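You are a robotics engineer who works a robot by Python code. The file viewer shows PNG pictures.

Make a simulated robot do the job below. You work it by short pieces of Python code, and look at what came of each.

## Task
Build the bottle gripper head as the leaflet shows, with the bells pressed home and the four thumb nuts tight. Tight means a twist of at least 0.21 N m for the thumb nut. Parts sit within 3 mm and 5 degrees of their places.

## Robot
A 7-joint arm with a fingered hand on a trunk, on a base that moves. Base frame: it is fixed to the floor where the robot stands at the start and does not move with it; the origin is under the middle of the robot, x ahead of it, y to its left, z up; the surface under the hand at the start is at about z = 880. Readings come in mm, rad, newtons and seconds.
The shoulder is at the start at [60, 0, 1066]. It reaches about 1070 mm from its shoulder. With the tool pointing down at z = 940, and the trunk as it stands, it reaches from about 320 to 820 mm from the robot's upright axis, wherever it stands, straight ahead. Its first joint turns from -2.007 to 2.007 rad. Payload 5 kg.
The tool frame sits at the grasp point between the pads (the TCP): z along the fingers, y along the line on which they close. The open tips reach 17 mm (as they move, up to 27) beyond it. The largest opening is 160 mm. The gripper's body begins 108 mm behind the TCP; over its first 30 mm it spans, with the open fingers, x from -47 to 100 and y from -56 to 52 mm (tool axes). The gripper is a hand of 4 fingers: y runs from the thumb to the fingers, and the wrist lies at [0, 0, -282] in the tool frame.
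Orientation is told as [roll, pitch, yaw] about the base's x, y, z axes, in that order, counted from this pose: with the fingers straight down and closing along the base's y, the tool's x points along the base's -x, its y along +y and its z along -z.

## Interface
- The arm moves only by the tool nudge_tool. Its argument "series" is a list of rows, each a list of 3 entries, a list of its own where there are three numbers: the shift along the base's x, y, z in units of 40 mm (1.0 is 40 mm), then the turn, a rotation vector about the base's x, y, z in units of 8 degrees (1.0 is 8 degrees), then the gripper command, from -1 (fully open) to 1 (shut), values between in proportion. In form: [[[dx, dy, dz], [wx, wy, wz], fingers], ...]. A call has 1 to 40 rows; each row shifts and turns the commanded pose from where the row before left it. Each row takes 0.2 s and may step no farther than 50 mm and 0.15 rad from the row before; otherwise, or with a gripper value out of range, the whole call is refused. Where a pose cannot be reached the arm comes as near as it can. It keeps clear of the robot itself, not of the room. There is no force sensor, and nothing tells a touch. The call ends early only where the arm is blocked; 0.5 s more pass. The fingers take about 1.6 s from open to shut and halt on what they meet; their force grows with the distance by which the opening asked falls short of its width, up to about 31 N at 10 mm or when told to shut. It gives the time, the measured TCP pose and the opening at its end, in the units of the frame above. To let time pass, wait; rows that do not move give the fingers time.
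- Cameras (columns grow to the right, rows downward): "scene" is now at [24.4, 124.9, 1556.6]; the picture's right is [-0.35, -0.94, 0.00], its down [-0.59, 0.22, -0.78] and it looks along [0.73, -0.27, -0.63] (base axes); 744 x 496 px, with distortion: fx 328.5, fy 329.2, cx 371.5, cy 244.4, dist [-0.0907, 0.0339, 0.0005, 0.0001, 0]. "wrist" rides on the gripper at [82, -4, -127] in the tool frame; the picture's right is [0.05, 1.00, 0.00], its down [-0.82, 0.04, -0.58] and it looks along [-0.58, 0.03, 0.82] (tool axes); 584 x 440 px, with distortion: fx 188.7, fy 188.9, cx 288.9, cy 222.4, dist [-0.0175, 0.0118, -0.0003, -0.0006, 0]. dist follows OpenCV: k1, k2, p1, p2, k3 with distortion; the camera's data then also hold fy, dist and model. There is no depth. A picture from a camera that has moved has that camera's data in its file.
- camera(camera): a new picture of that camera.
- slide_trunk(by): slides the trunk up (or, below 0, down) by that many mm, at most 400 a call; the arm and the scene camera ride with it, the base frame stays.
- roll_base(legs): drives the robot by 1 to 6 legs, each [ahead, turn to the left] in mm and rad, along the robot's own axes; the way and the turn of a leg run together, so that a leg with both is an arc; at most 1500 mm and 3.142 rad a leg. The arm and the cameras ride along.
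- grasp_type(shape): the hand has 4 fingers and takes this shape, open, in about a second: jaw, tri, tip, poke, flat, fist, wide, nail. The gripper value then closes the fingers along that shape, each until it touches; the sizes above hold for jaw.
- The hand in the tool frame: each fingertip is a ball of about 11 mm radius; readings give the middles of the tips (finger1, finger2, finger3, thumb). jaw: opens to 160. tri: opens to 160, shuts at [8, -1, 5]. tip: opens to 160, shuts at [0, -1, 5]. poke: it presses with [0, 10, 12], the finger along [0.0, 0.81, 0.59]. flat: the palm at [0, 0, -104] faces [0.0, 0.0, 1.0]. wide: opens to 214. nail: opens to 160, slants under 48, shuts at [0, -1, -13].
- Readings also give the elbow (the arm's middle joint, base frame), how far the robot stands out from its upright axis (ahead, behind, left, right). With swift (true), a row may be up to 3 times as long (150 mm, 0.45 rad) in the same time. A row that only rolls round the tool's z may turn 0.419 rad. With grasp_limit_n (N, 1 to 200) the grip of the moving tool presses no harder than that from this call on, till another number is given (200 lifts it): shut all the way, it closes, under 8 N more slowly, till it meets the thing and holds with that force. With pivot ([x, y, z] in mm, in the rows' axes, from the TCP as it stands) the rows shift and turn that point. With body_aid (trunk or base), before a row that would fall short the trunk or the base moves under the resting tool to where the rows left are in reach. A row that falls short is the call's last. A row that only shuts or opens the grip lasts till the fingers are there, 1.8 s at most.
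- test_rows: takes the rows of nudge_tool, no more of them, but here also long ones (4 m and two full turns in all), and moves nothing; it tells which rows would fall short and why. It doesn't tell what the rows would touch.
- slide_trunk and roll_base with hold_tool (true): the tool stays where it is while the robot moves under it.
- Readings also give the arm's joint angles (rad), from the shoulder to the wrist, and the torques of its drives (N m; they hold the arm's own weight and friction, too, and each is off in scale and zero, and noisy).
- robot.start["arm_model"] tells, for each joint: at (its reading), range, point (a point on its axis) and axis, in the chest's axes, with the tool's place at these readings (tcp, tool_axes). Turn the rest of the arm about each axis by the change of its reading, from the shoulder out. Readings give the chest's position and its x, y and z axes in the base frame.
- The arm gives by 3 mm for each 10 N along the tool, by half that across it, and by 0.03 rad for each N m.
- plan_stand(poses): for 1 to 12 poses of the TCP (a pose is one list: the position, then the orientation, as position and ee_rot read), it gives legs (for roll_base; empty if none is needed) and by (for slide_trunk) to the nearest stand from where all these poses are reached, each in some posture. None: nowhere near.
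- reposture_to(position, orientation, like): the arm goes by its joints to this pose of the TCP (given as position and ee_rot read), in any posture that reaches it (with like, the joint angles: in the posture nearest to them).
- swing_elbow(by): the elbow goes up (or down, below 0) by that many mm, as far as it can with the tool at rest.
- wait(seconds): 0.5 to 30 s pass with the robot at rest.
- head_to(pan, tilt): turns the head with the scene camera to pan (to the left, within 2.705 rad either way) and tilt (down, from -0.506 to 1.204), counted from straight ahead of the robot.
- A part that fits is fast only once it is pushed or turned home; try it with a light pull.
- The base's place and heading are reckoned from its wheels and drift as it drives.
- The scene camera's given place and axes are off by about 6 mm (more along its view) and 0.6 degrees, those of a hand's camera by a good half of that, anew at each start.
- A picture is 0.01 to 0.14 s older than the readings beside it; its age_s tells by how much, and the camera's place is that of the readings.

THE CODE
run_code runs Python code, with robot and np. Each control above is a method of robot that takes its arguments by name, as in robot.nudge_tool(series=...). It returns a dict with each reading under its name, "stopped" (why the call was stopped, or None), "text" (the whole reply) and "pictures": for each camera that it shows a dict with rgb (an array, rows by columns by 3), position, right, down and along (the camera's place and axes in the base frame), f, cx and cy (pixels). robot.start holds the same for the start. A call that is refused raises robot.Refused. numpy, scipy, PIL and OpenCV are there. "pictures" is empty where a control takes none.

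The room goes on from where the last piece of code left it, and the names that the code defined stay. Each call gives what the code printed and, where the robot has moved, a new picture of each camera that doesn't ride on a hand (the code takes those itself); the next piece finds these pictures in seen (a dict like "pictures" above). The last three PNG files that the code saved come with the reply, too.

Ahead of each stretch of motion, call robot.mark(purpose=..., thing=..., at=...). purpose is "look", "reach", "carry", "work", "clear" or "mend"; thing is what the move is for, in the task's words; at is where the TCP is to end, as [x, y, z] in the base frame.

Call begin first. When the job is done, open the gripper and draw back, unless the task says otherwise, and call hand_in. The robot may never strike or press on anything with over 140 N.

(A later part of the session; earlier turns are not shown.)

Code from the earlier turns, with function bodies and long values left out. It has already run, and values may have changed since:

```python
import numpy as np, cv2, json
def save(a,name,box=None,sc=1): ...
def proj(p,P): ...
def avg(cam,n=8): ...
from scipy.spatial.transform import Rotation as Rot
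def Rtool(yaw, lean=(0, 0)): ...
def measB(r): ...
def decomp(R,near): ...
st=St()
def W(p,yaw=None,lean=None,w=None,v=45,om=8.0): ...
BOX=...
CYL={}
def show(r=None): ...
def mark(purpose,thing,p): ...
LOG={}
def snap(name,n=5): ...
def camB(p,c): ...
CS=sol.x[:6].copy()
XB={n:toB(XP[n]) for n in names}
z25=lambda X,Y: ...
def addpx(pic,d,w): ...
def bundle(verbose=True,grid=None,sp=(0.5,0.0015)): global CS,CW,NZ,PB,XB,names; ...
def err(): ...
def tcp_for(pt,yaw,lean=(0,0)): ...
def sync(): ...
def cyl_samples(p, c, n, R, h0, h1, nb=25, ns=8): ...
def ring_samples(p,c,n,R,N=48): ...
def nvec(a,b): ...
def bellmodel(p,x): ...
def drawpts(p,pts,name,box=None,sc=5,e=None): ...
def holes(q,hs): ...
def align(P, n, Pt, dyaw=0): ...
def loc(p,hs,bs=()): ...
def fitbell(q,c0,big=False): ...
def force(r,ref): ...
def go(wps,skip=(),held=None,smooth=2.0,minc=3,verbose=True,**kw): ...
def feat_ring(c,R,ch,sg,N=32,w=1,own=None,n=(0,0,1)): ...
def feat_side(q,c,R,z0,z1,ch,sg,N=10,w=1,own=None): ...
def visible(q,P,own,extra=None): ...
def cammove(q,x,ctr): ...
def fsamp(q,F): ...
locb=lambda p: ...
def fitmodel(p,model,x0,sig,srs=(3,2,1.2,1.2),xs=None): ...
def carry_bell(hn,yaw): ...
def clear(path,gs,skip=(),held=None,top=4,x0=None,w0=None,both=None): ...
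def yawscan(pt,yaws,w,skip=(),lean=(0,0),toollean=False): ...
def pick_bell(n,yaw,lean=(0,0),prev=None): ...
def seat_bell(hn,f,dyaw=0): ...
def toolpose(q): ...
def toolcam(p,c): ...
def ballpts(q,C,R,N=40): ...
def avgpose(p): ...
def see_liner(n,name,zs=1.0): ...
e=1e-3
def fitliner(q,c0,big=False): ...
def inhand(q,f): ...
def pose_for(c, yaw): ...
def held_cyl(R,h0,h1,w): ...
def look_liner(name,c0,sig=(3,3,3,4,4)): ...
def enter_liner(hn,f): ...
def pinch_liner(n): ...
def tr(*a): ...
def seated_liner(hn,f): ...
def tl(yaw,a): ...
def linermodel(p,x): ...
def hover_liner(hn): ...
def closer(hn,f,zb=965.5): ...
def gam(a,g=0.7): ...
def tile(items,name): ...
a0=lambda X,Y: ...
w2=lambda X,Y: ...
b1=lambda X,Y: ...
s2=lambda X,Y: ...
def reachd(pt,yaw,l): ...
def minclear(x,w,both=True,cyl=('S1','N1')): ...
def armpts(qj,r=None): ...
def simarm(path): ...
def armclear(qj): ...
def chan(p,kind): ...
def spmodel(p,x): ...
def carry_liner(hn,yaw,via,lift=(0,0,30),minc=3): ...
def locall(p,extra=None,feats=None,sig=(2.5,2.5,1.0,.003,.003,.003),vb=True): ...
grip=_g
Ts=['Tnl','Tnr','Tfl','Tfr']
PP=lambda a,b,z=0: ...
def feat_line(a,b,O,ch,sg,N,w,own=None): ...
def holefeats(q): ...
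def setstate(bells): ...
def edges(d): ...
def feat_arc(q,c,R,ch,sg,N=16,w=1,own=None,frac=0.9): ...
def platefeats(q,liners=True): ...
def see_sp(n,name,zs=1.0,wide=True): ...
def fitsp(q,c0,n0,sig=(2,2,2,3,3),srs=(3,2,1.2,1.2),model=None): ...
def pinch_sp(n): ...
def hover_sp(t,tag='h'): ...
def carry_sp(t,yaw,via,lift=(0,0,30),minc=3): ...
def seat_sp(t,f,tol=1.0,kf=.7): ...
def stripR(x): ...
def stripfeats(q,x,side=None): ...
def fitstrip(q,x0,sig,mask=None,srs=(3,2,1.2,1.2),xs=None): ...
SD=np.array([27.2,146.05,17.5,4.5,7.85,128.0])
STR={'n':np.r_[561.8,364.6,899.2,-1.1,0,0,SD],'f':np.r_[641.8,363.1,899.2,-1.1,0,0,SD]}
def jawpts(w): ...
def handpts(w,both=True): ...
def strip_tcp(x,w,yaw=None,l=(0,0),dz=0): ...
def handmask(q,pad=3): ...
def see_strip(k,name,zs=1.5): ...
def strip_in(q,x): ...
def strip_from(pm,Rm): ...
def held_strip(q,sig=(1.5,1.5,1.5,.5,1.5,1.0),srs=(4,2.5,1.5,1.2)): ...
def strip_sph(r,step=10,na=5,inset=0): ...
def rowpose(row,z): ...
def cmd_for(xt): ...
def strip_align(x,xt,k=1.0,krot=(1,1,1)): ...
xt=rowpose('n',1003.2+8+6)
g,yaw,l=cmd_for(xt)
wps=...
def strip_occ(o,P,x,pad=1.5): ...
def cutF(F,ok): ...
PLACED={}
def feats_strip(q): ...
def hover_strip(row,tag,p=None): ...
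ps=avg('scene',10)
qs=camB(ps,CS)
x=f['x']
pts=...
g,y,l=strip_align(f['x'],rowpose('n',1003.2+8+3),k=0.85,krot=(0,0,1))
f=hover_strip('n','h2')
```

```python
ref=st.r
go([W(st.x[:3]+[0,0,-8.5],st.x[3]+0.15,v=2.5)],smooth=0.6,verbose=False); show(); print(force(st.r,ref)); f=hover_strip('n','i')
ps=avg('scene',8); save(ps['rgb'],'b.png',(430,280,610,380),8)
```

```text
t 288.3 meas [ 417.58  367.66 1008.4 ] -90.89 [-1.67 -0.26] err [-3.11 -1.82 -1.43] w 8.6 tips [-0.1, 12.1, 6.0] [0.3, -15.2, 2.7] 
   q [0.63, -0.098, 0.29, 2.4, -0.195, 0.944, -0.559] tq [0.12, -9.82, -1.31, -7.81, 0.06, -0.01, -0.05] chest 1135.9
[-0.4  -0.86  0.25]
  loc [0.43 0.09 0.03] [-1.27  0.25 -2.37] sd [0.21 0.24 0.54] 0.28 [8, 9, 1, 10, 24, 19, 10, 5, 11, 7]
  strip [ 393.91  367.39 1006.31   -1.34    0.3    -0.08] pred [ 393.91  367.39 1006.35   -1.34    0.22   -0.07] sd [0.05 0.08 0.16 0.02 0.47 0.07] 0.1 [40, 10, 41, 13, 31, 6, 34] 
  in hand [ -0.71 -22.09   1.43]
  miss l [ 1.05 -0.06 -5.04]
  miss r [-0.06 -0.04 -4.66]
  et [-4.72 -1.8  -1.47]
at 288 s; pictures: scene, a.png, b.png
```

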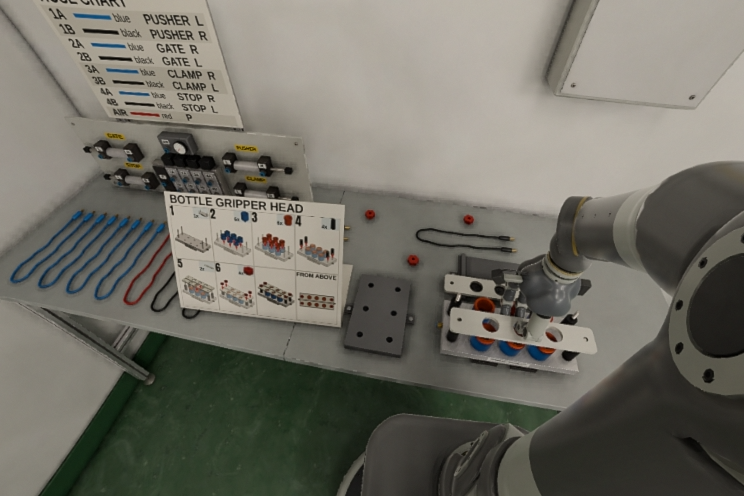

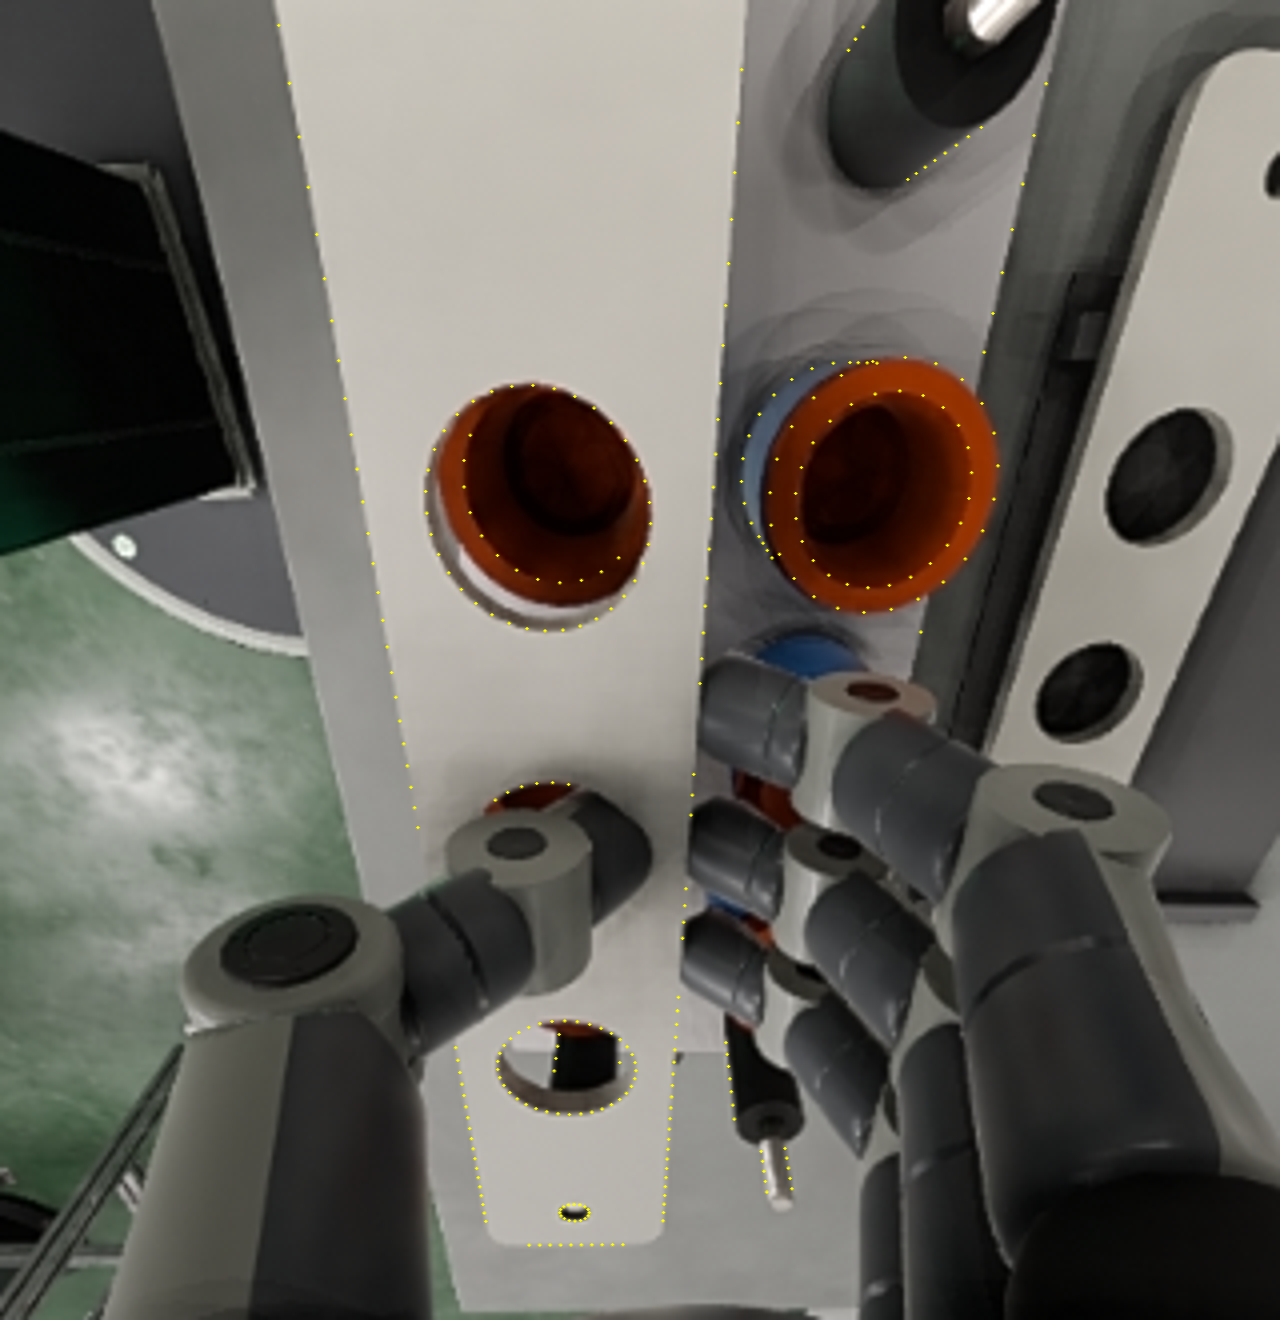

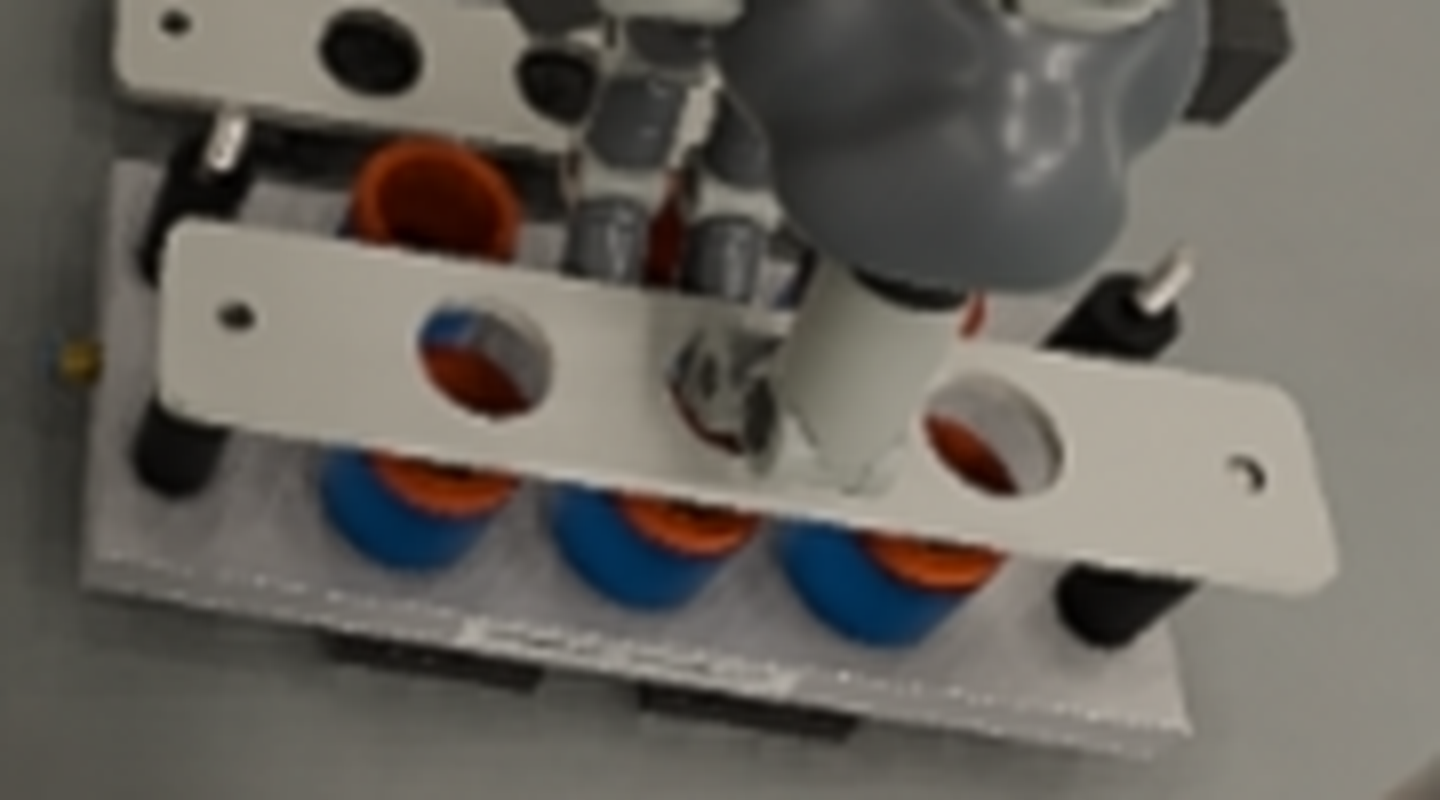

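```python
x=st.x[:3].copy(); go([W(x+[-0.3,0,-14],v=6),W(x+[-0.3,0,-20.3],v=3.5)],smooth=0.6,minc=-2); show(); print(force(st.r,ref)); f=hover_strip('n','j')
```

```text
rows 5 [('lHnm', (0.6, 4, [0.0, -12.0, 4.0])), ('lHfm', (2.1, 4, [0.0, 10.0, 6.0])), ('iHnm', (10.4, 4, [0.0, -12.0, 4.0]))]
t 289.6 meas [417.78 369.65 989.1 ] -90.89 [-1.78 -0.14] err [-2.61  0.17 -0.43] w 8.7 tips [-0.1, 12.1, 6.0] [0.3, -15.2, 2.7] 
   q [0.625, -0.058, 0.295, 2.424, -0.187, 0.867, -0.518] tq [-0.85, -9.53, -0.35, -7.31, 0.09, -0.05, -0.02] chest 1135.9
[ 0.13  1.53 -0.7 ]
  loc [-2.49 -0.42 -0.23] [-1.18  0.77 -1.83] sd [0.19 0.19 0.58] 0.29 [8, 5, 3, 2, 10, 23, 19, 6, 10, 8, 10]
  strip [393.91 368.68 986.64  -1.33   0.16  -0.04] pred [393.92 368.67 986.6   -1.33   0.21  -0.05] sd [0.05 0.08 0.15 0.02 0.45 0.07] 0.1 [42, 7, 39, 11, 36, 7, 36] 
  in hand [ -0.71 -22.1    1.39]
  miss l [  1.05   1.22 -24.62]
  miss r [ -0.02   1.25 -24.43]
  et [-4.42 -0.52 -0.85]
at 290 s; pictures: scene, a.png
```

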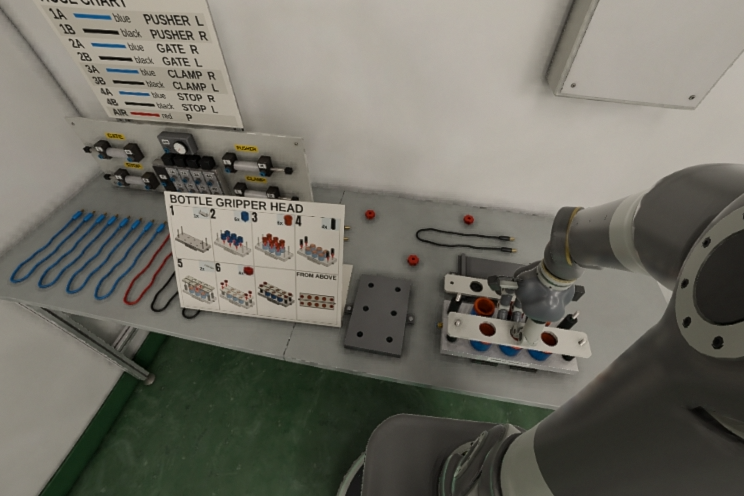

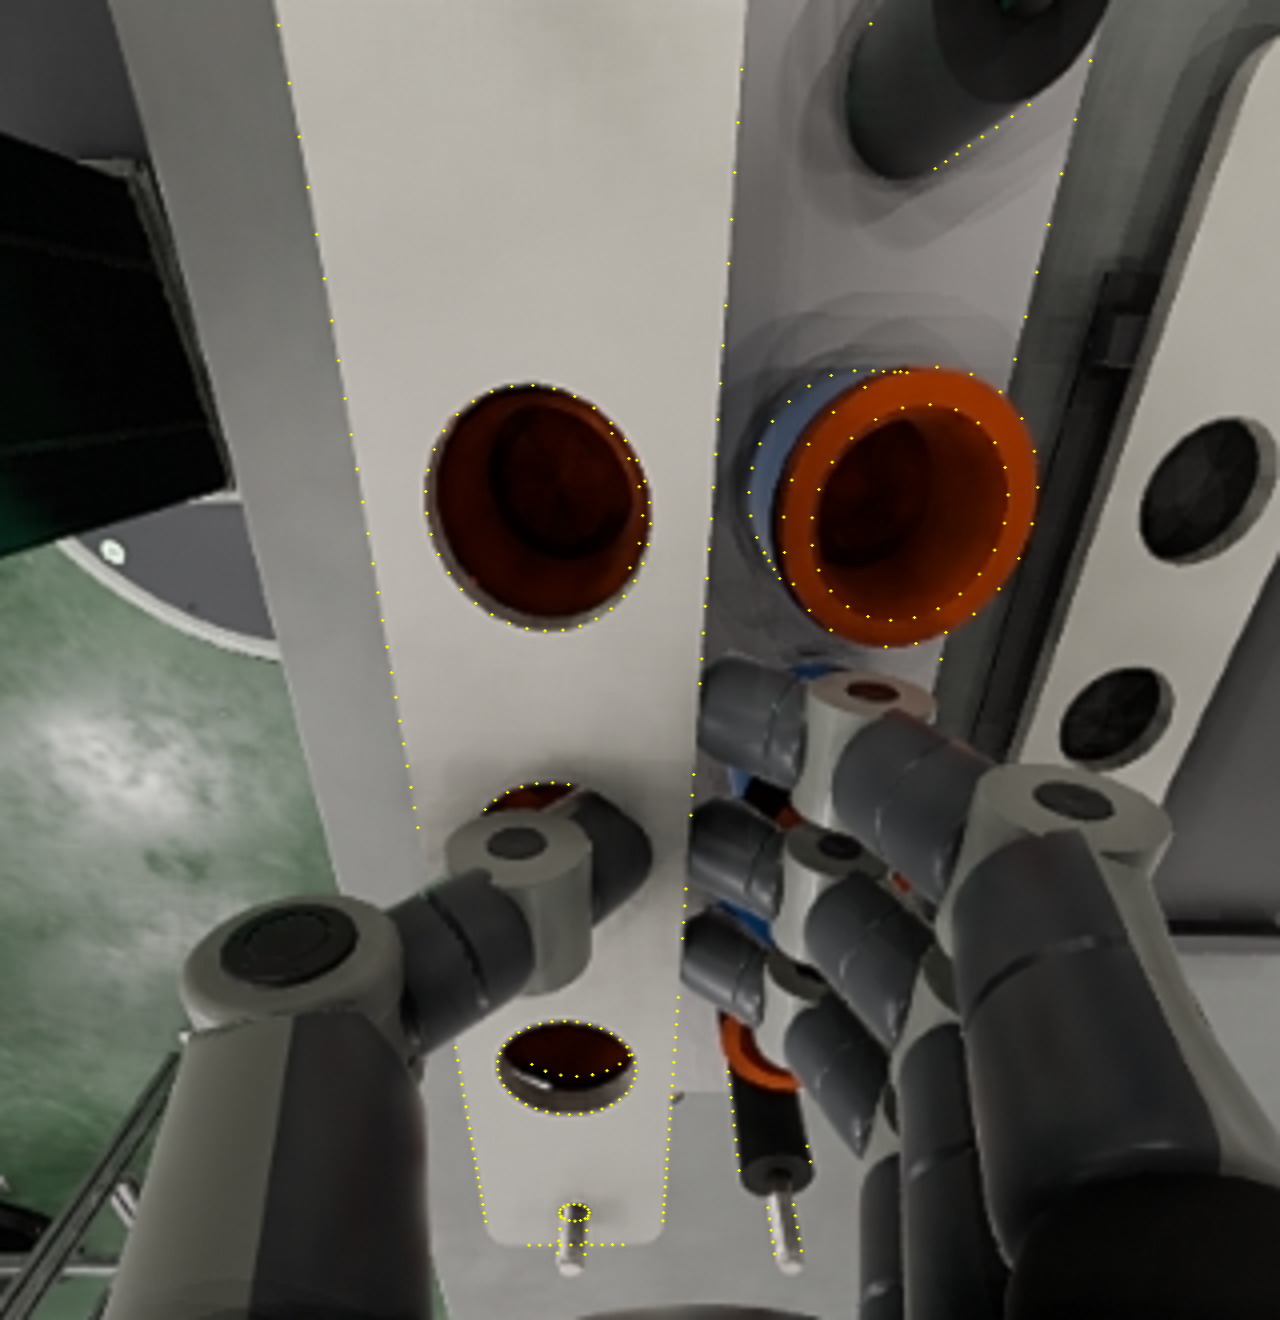

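```python
mark("clear","strip",st.x[:3]+[0,0,45]); grip(16); show(); print(st.r['fingertips']); st.held=False
p=snap('Pnr',6); x0=rowpose('n',982.3); PLACED['n']=x0; sv=PLACED.pop('n'); st.held=True; q=locall(p,None,feats_strip); st.held=False; q['r']=p['r']
f=fitstrip(q,x0,[1.5,1.5,3,.5,2,1,.05,.05,.05,.05,.05,e],mask=handmask(q),srs=(5,3,1.5,1.2)); print(f['x'][:6],f['rms'],f['n'],toolpose(q)[0]); drawpts(q,np.vstack([q['pts'],f['pts']]),'a.png',(120,0,440,330),4)
```

```text
t 290.6 meas [417.56 369.85 989.2 ] -91.01 [-1.72 -0.14] err [-2.83  0.37 -0.33] w 14.3 tips [0.2, 13.7, 4.4] [0.0, -18.4, 2.7] 
   q [0.625, -0.058, 0.295, 2.424, -0.187, 0.869, -0.518] tq [-0.73, -9.45, -0.59, -7.71, -0.08, -0.05, -0.02] chest 1135.9
[[29.6, 15.1, 5.9], [0.2, 13.7, 4.4], [-30.1, 15.7, 6.0], [0.0, -18.4, 2.7]]
  loc [-2.45 -0.39 -0.34] [-1.03  0.82 -1.85] sd [0.18 0.19 0.51] 0.28 [8, 5, 8, 3, 10, 23, 21, 7, 10, 7, 10]
[393.43 368.74 981.68  -1.21  -0.37  -0.14] 0.1007492312135788 [42, 9, 42, 12, 36, 5, 36] [415.9  368.99 988.87]
at 291 s; pictures: scene, a.png
```

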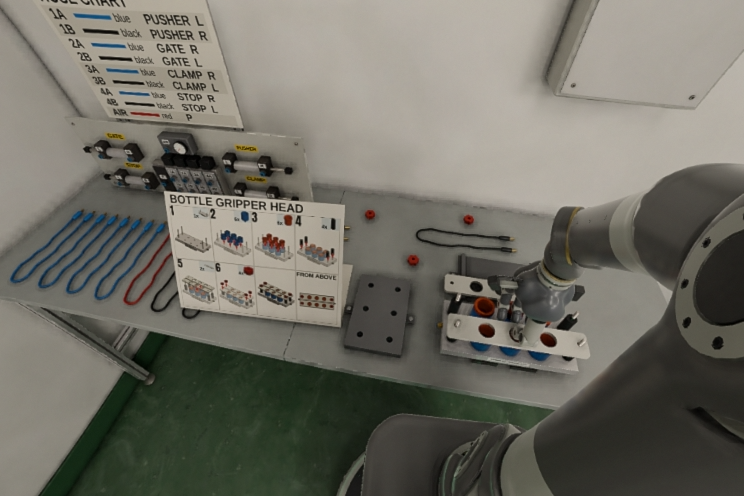

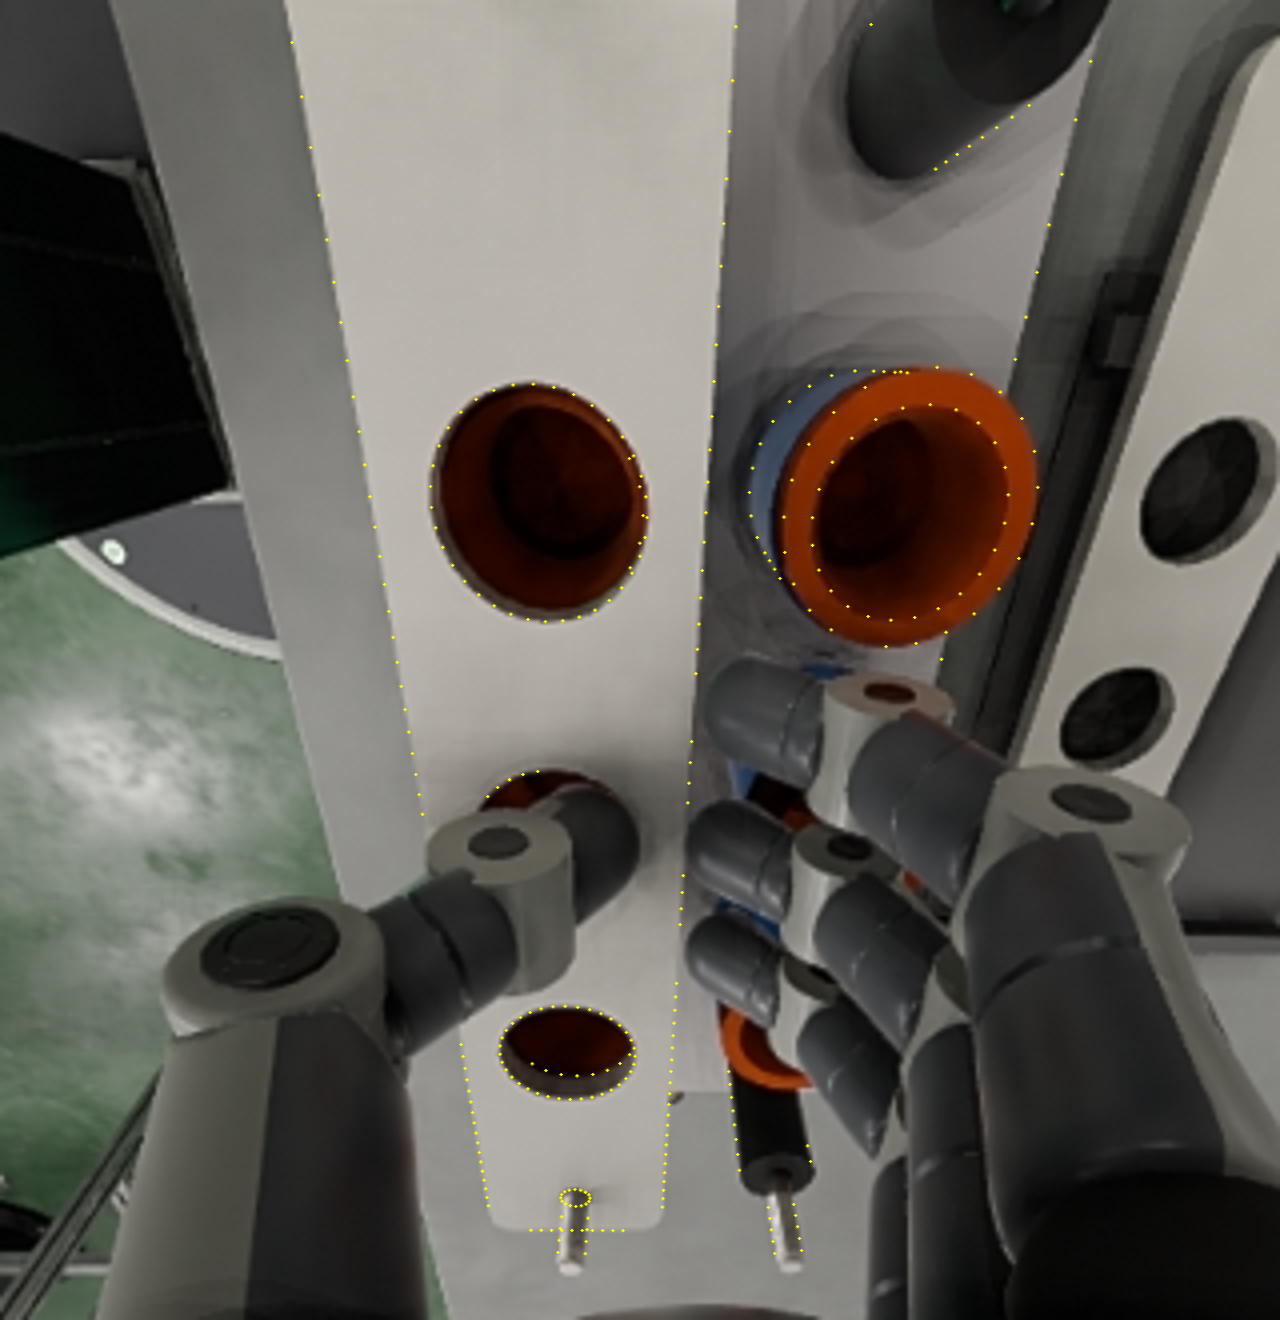

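```python
PLACED['n']=np.r_[f['x'][:2],982.0,f['x'][3],0,0,SD]
def stripbox(x): return (np.r_[x[:2],x[2]-4],np.array([27.,146,4]),stripR(x))
BOX['Pn']=stripbox(PLACED['n'])
xs=STR['n']; R=stripR(xs); g=xs[:3]+R[:,0]*22.5+[0,0,2.4]+[2.5,0.8,1.4]; x=st.x[:3].copy()
mark("reach","strip",g)
go([W(x+[0,0,18],v=12),W(x+[15,0,36],v=25),W([520,367,1022],-91.2,(-2.5,0)),W([578,366,975],v=35),W(g+[0,0,40],v=25),W(g+[0,0,22],v=12)],skip=('Pn','lHnm','lHfm')); show(); print(st.r['fingertips'])
f=see_strip('n','Pna')
```

```text
rows 12 [('stripn', (7.8, 11, [0.0, -20.0, 4.0])), ('lHfl', (8.3, 0, [30.0, 18.0, 6.0])), ('iHnm', (11.1, 0, [0.0, -20.0, 4.0]))]
t 293.3 meas [585.6  364.46 923.4 ] -91.12 [-2.35 -0.07] err [-1.19 -0.5  -1.6 ] w 17.1 tips [-0.3, 17.2, 7.3] [0.2, -20.0, 4.1] 
   q [0.532, 0.433, 0.34, 2.004, -0.419, 0.808, -0.204] tq [0.33, -19.83, 2.55, -6.97, 0.05, -0.07, -0.06] chest 1135.1
[[29.8, 17.4, 5.4], [-0.3, 17.2, 7.3], [-30.5, 18.4, 6.2], [0.2, -20.0, 4.1]]
  strip n [562.76 364.66 899.28  -1.24  -0.01  -0.09] was [561.8 364.6 899.2  -1.1] 0.1 [42, 10, 57, 16, 27, 20, 36]
  tool [585.32 363.76 924.11] (np.float64(-91.14094893205996), array([-2.48, -0.01]))
at 293 s; pictures: scene, a.png
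```

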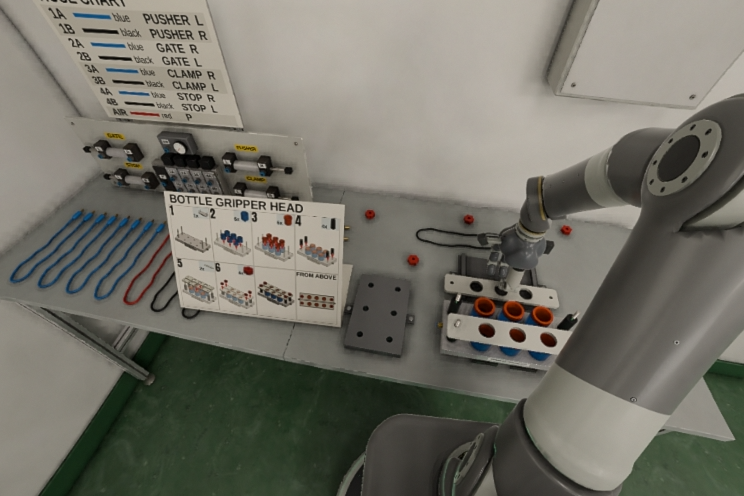

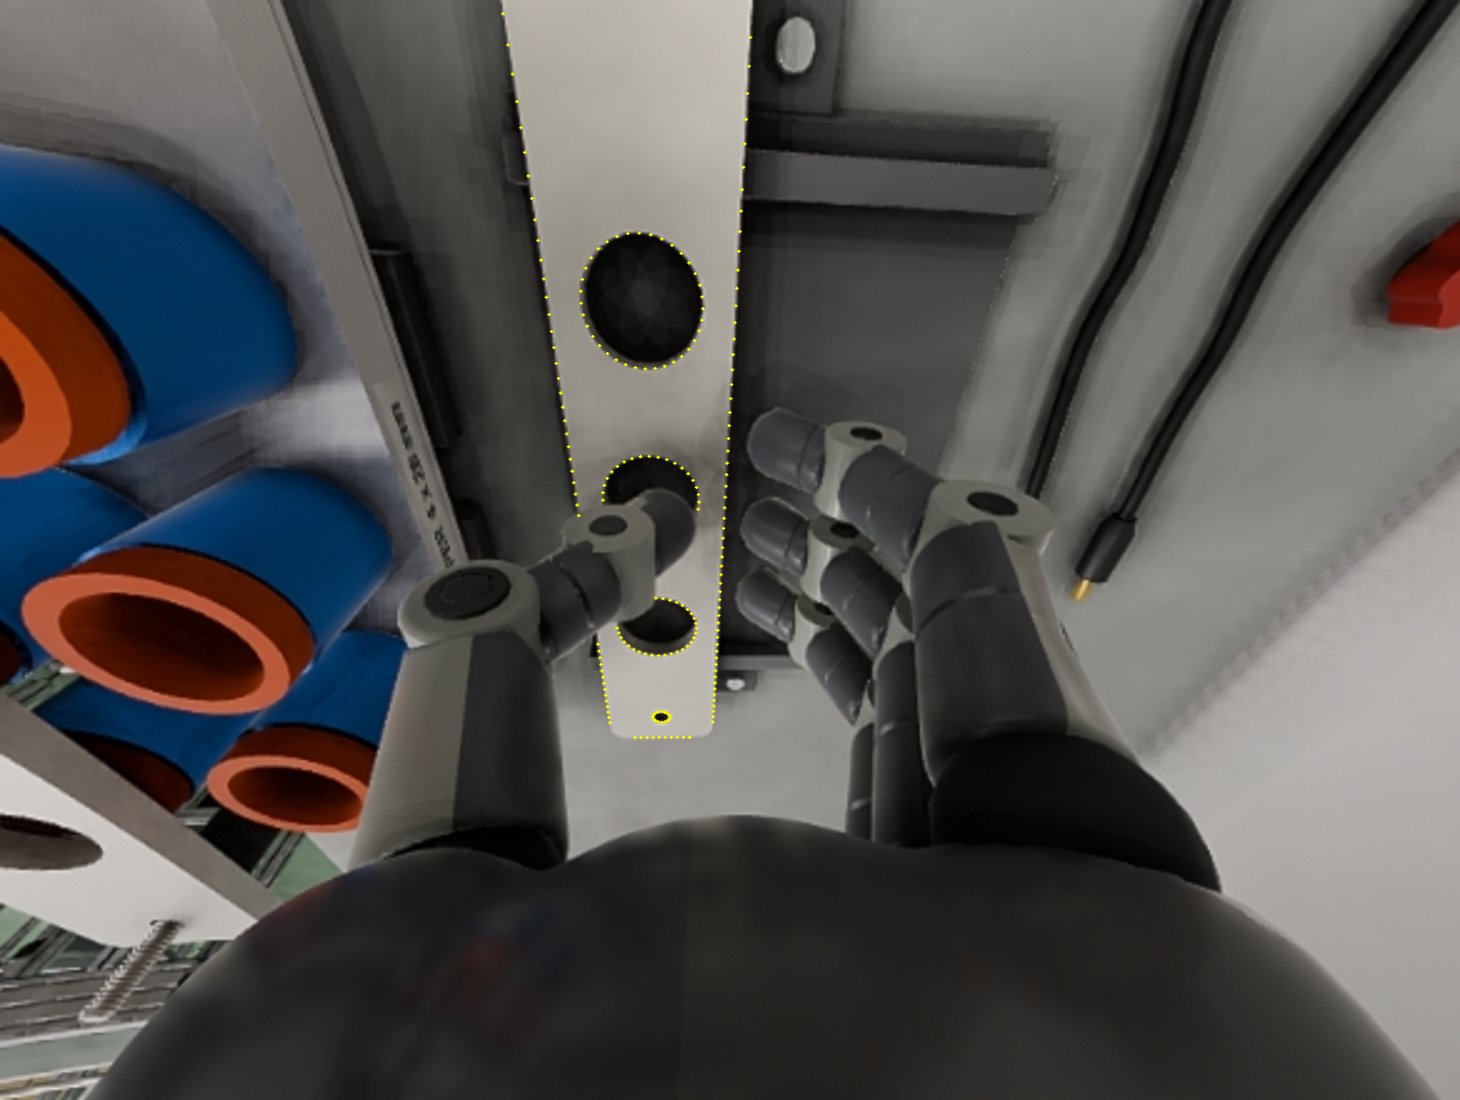

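```python
xs=STR['n']; tgt=xs[:3]+stripR(xs)[:,0]*22.8+[0,0,2.3]; et=toolpose(avgpose(LOG['Pna']))[0]-st.x[:3]; g=tgt-et-[-.3,0,-.3]; ref=st.r
go([W(g+[0,0,8],v=12),W(g,v=5)],smooth=0.7,skip=('stripn',),minc=1); show(); print(force(st.r,ref))
f=see_strip('n','Pno',1.0); pm=toolpose(avgpose(LOG['Pno']))[0]; d=stripR(STR['n']).T@(pm-STR['n'][:3]); print('tcp in strip',d)
if abs(d[0]-22.5)<2.5 and abs(d[1])<2.5 and d[2]<3.5:
    grip(0,grasp_limit_n=20); show(); print(st.r['fingertips'],force(st.r,ref)); f=see_strip('n','Pnc',1.0); strip_in(avgpose(LOG['Pnc']),f['x']); print(st.sc)
```

```text
rows 4 [('bench', (7.6, 3, [0.0, -20.0, 4.0])), ('iHfm', (28.1, 1, [0.0, -60.0, -51.0])), ('lHfm', (28.4, 0, [0.0, -60.0, -51.0]))]
t 294.4 meas [585.32 364.45 901.9 ] -91.12 [-2.35 -0.07] err [-2.01 -0.92 -0.87] w 17.1 tips [-0.3, 17.2, 7.3] [0.2, -20.0, 4.1] 
   q [0.517, 0.475, 0.323, 2.012, -0.424, 0.752, -0.171] tq [-0.78, -19.3, 1.98, -6.7, -0.16, 0.04, -0.08] chest 1135.2
[ 0.18  0.4  -1.25]
  strip n [562.05 365.39 898.83  -1.17  -0.01  -0.05] was [562.76 364.66 899.28  -1.24] 0.1 [42, 10, 56, 16, 35, 17, 36]
  tool [584.74 364.27 902.05] (np.float64(-91.09389875419454), array([-2.48, -0.06]))
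tcp in strip [22.71 -0.65  3.22]
t 295.5 meas [585.39 364.52 901.8 ] -91.12 [-2.35 -0.07] err [-1.94 -0.85 -0.97] w 8.8 tips [-0.1, 12.1, 5.4] [-0.3, -18.4, 2.8] 
   q [0.517, 0.475, 0.323, 2.012, -0.424, 0.752, -0.171] tq [-0.62, -19.49, 2.17, -6.72, -0.1, -0.03, 0.0] chest 1135.1
[[30.0, 10.5, 6.1], [-0.1, 12.1, 5.4], [-30.4, 10.2, 6.4], [-0.3, -18.4, 2.8]] [ 0.08  0.45 -0.82]
  strip n [560.48 365.51 898.85  -1.23  -0.01  -0.04] was [562.05 365.39 898.83  -1.17] 0.1 [42, 10, 49, 16, 36, 10, 36]
  tool [584.78 364.36 901.96] (np.float64(-91.07314399668729), array([-2.47, -0.05]))
[  0.69 -24.43   2.07]
at 295 s; pictures: scene, a.png
```

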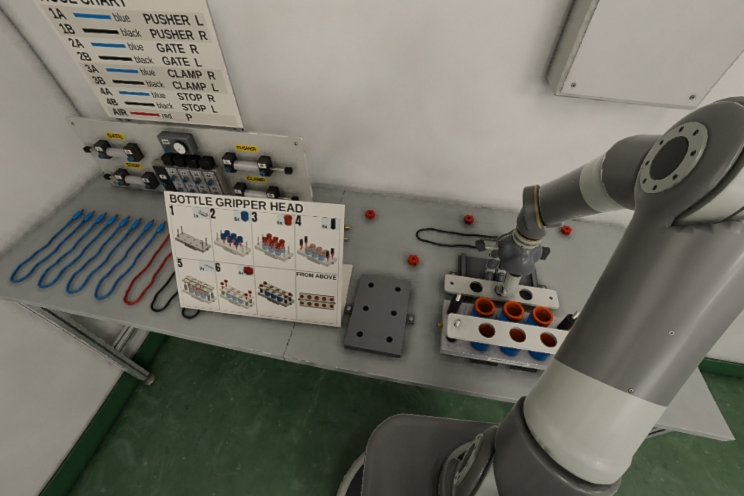

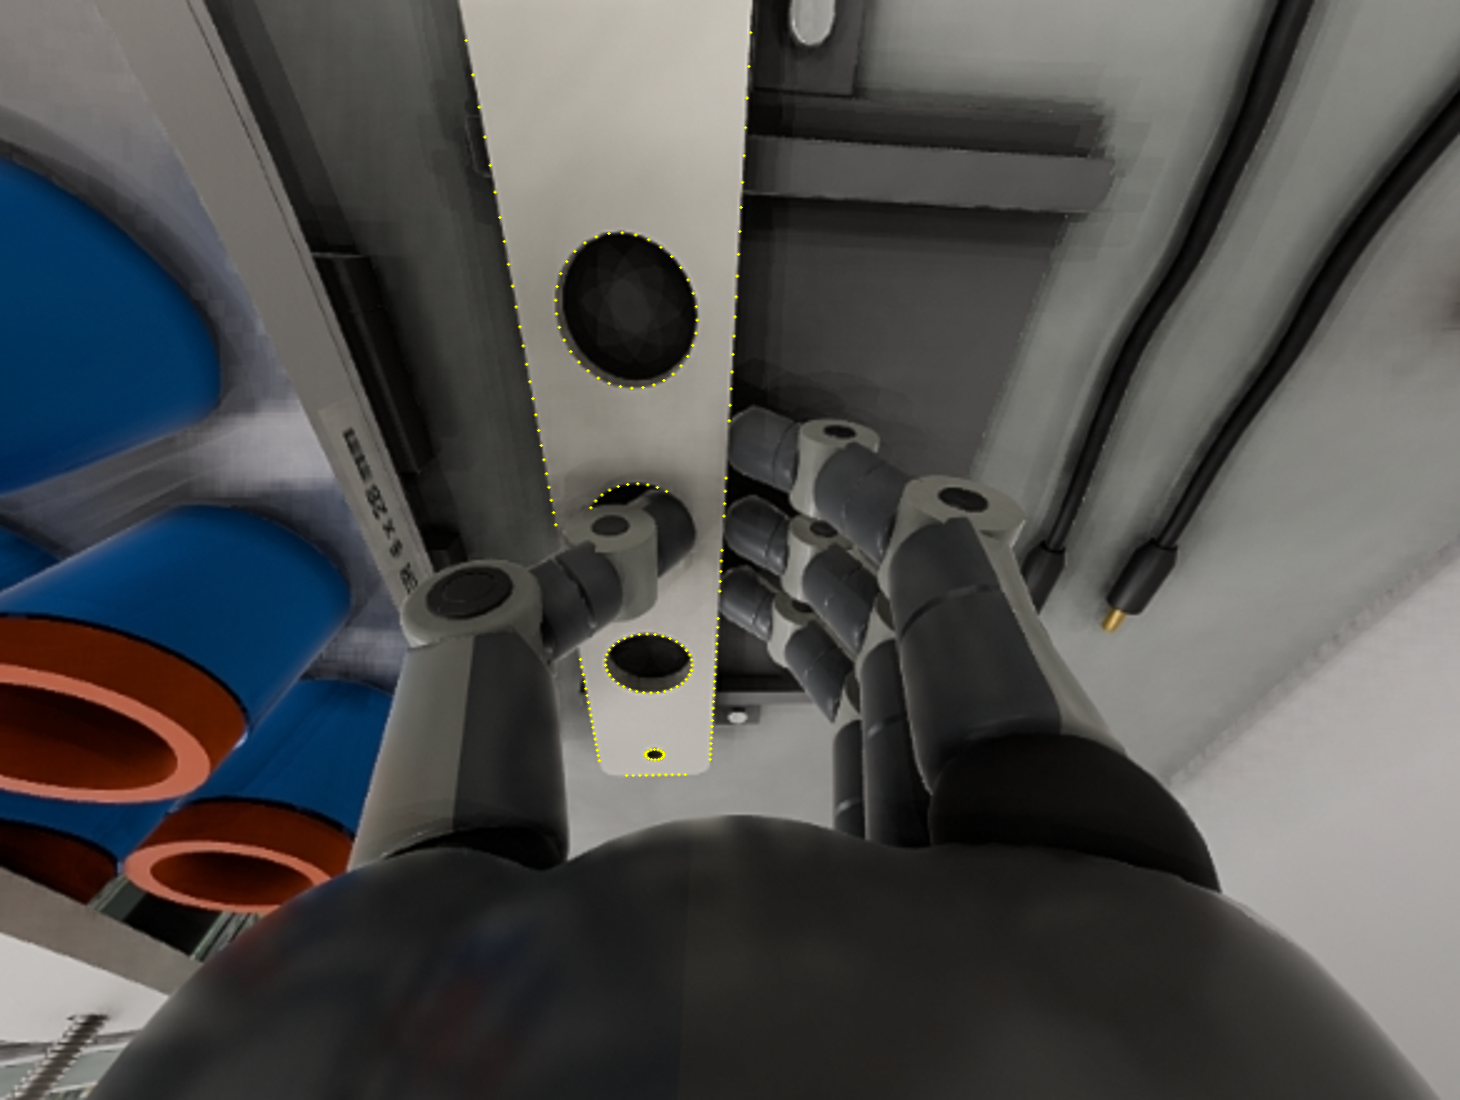

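```python
mark("carry","strip",[481,366,985]); st.held=True
go([W(st.x[:3]+[0,0,14],v=6)],smooth=0.7,skip=('stripn',),minc=1); show(); print(st.r['fingertips'],force(st.r,ref))
p=snap('Pnl',5); q=avgpose(p); f=held_strip(q,sig=(1.5,1.5,1.5,.5,4,1.5)); drawpts(q,f['pts'],'a.png',(150,0,400,330),4)
if abs(st.sc[2]-2.07)<1.0 and abs(f['x'][4])<2.5:
    del BOX['stripn']; STRN=STR.pop('n'); BOX['rack']=(np.array([601.8,364,884.]),np.array([75.,100,7.]),np.eye(3))
    xt=rowpose('f',1003.2+8+5); g,yaw,l=cmd_for(xt); g=g+[4.3,1.5,1.8]; print(xt[:4],g,yaw,l); x=st.x[:3].copy()
    wps=[W(x+[0,0,30],v=20),W([575,365,1000],v=35),W([540,367,1040],yaw,l,v=35),W(g+[12,0,22],v=35),W(g+[0,0,12],v=15),W(g,v=6)]
    go(wps,held=(9,strip_sph(4,10,7,4)),skip=('bench','rack')); show()
    f=hover_strip('f','h')
```

```text
rows 3 [('bench', (9.3, 0, [0.0, -12.0, 4.0])), ('iHfm', (30.3, 1, [0.0, -58.0, -51.0])), ('lHfm', (30.9, 2, [0.0, -58.0, -51.0]))]
t 296.6 meas [585.52 363.04 915.1 ] -91.06 [-2.64 -0.01] err [-1.8  -2.33 -1.67] w 7.1 tips [0.0, 10.1, 6.0] [-0.3, -17.0, 3.2] 
   q [0.525, 0.449, 0.332, 2.009, -0.419, 0.784, -0.194] tq [0.21, -20.13, 2.7, -7.11, 0.01, 0.11, -0.1] chest 1135.1
[[30.3, 9.4, 5.5], [0.0, 10.1, 6.0], [-30.4, 10.2, 6.4], [-0.3, -17.0, 3.2]] [-0.26  0.24  0.87]
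  strip [561.91 364.02 912.75  -0.89  -0.42   0.28] pred [561.18 364.24 912.66  -1.28  -0.1   -0.11] sd [0.05 0.09 0.16 0.02 0.47 0.07] 0.1 [42, 10, 52, 16, 36, 9, 32] 
  in hand [  0.49 -23.69   2.01]
[ 457.36  366.21 1016.2    -1.1 ] [ 485.24  366.69 1020.89] -91.32314068417512 [-2.13  0.3 ]
rows 11 [('Tfr', (6.8, 10, [-131.0, -31.0, 6.0])), ('Tfl', (6.9, 10, [122.0, -32.0, 5.0])), ('iHfm', (29.5, 0, [0.0, -59.0, -51.0]))]
t 299.1 meas [ 483.59  364.93 1017.7 ] -91.11 [-2.23  0.22] err [-1.65 -1.76 -3.19] w 7.1 tips [0.0, 10.1, 6.0] [-0.3, -17.0, 3.2] 
   q [0.627, 0.042, 0.349, 2.222, -0.274, 0.983, -0.459] tq [-0.7, -12.43, -0.07, -8.23, -0.1, 0.15, -0.04] chest 1135.8
  loc [-1.37 -1.25  0.21] [0.2  0.34 0.29] sd [0.28 0.25 0.48] 0.1 [6, 11, 6, 30, 36, 36]
  strip [ 458.52  365.8  1014.76   -1.43   -0.45   -0.43] pred [ 458.5   365.67 1014.94   -0.91   -0.02    0.09] sd [0.05 0.08 0.16 0.02 0.47 0.07] 0.1 [34, 10, 47, 16, 32, 9, 34] 
  in hand [  0.62 -23.68   2.19]
  miss l [ 1.96 -0.49  2.63]
  miss r [ 0.47 -0.45  4.57]
  et [-3.16 -1.97 -3.05]
at 299 s; pictures: scene, a.png
```

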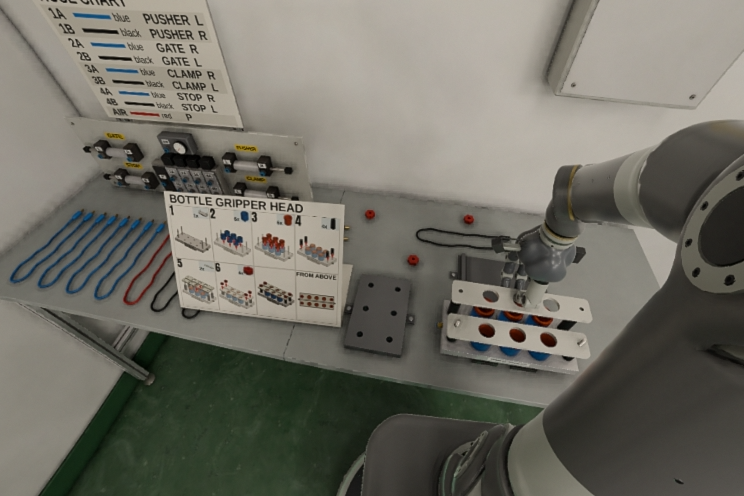

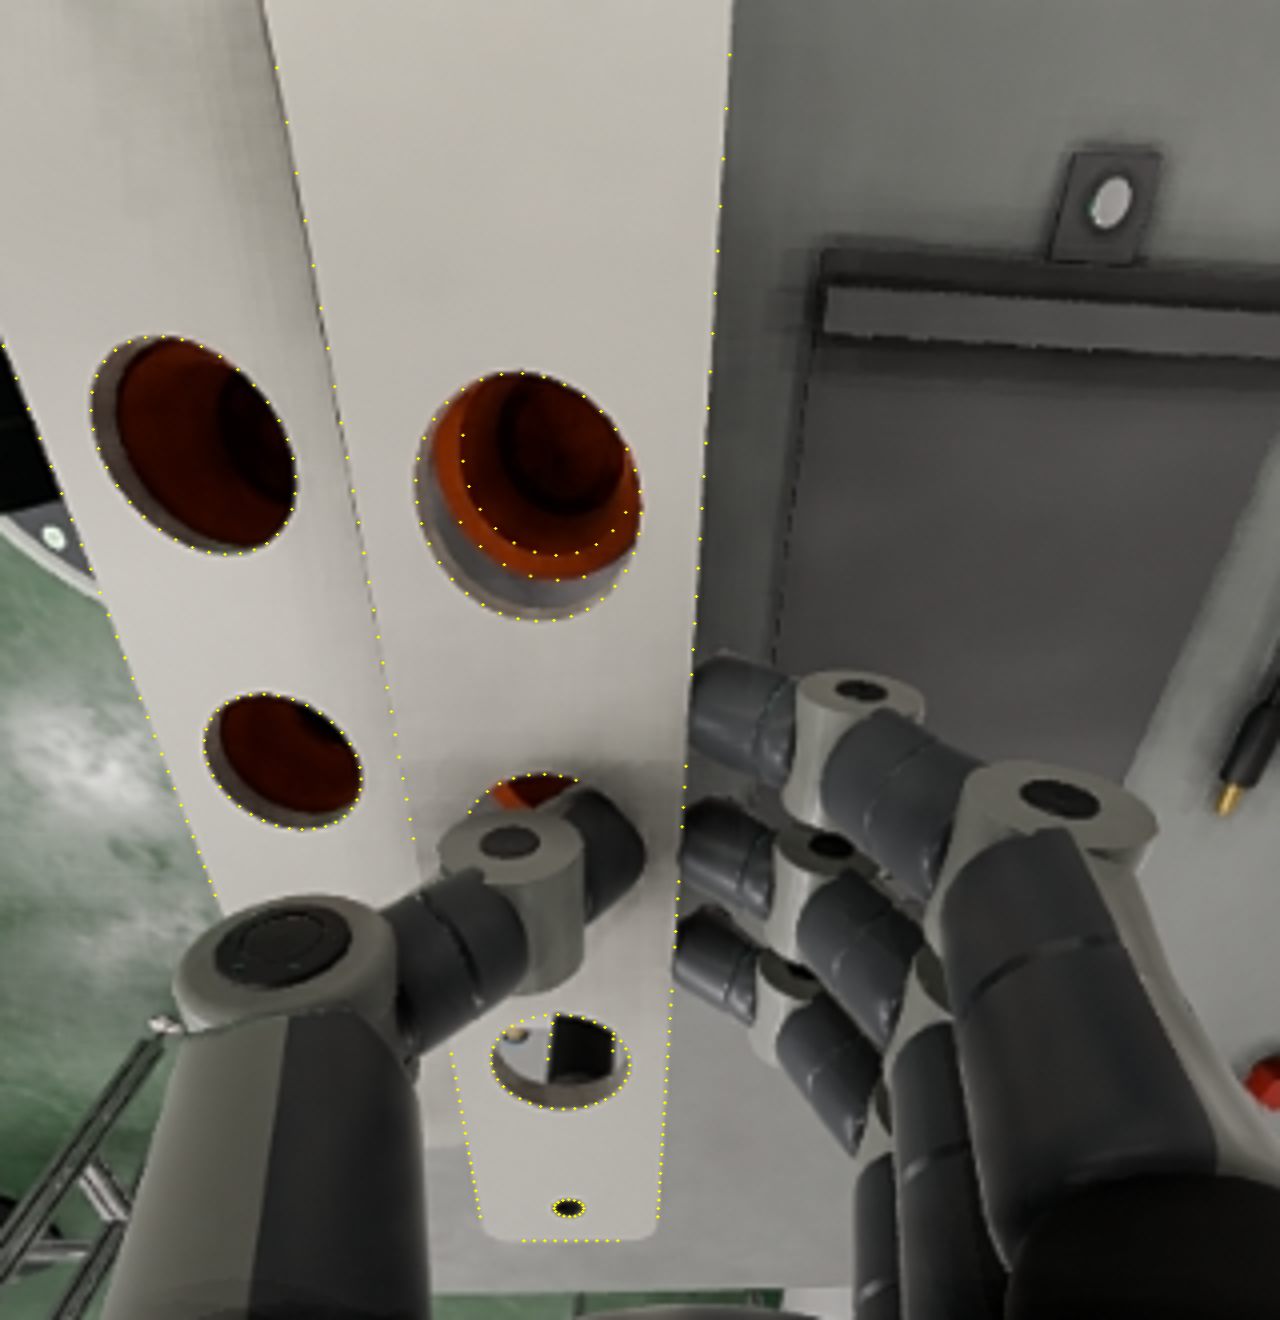

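```python
PLACED['n'][:4]=[393.35,368.0,982.0,-1.15]
f=hover_strip('f','h1'); x=f['x']
ps=avg('scene',12); qs=camB(ps,CS)
def scenefit(qs,xs,extra_hidden=()):
    out=[]
    for x0 in xs:
        def mask(P,a):
            ok=np.ones(len(P),bool)
            for y in xs:
                if y is not x0: ok&=~strip_occ(qs['position'],P,y,3)
            pm,Rm=measB(st.r); H=handpts(10); C=H[:,:3]@Rm.T+pm; o=qs['position']; d=P-o; L=np.linalg.norm(d,axis=1); d=d/L[:,None]
            t=np.clip((C-o)@d.T,0,L[None]); dist=np.linalg.norm(o+t[...,None]*d[None]-C[:,None],axis=2)
            return ok&(dist>H[:,3:4]+8).all(0)
        out.append(fitstrip(qs,x0,[2,2,.01,1,.01,.01,.2,.2,.2,.2,.05,e],mask=mask,srs=(1.5,1.2,1.2)))
    return out
o=scenefit(qs,[PLACED['n'],x])
for a,b in zip(o,[PLACED['n'],x]): print(a['x'][:4]-b[:4],a['sd'][:4],a['rms'])
drawpts(qs,np.vstack([a['pts'] for a in o]+[proj(qs,np.array([XB[n] for n in Ts]))]),'b.png',(430,270,610,370),8)
```

```text
loc [-1.52 -1.92  0.1 ] [0.28 0.46 1.03] sd [0.28 0.26 0.49] 0.1 [6, 11, 6, 30, 36, 36]
  strip [ 458.36  365.11 1014.66   -1.38   -0.53   -0.43] pred [ 458.36  365.11 1014.65   -1.39   -0.44   -0.43] sd [0.05 0.08 0.16 0.02 0.47 0.07] 0.1 [35, 10, 47, 16, 32, 10, 34] 
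  in hand [  0.63 -23.69   2.18]
  miss l [ 1.72 -1.18  2.55]
  miss r [ 0.42 -1.14  4.46]
  et [-3.31 -2.64 -3.16]
[0.32 0.2  0.   0.17] [0.09 0.12 0.01 0.06] 0.10540177005086096
[ 0.54  0.12  0.   -0.12] [0.11 0.14 0.01 0.06] 0.19226075119278063
at 299 s; pictures: a.png, b.png
```

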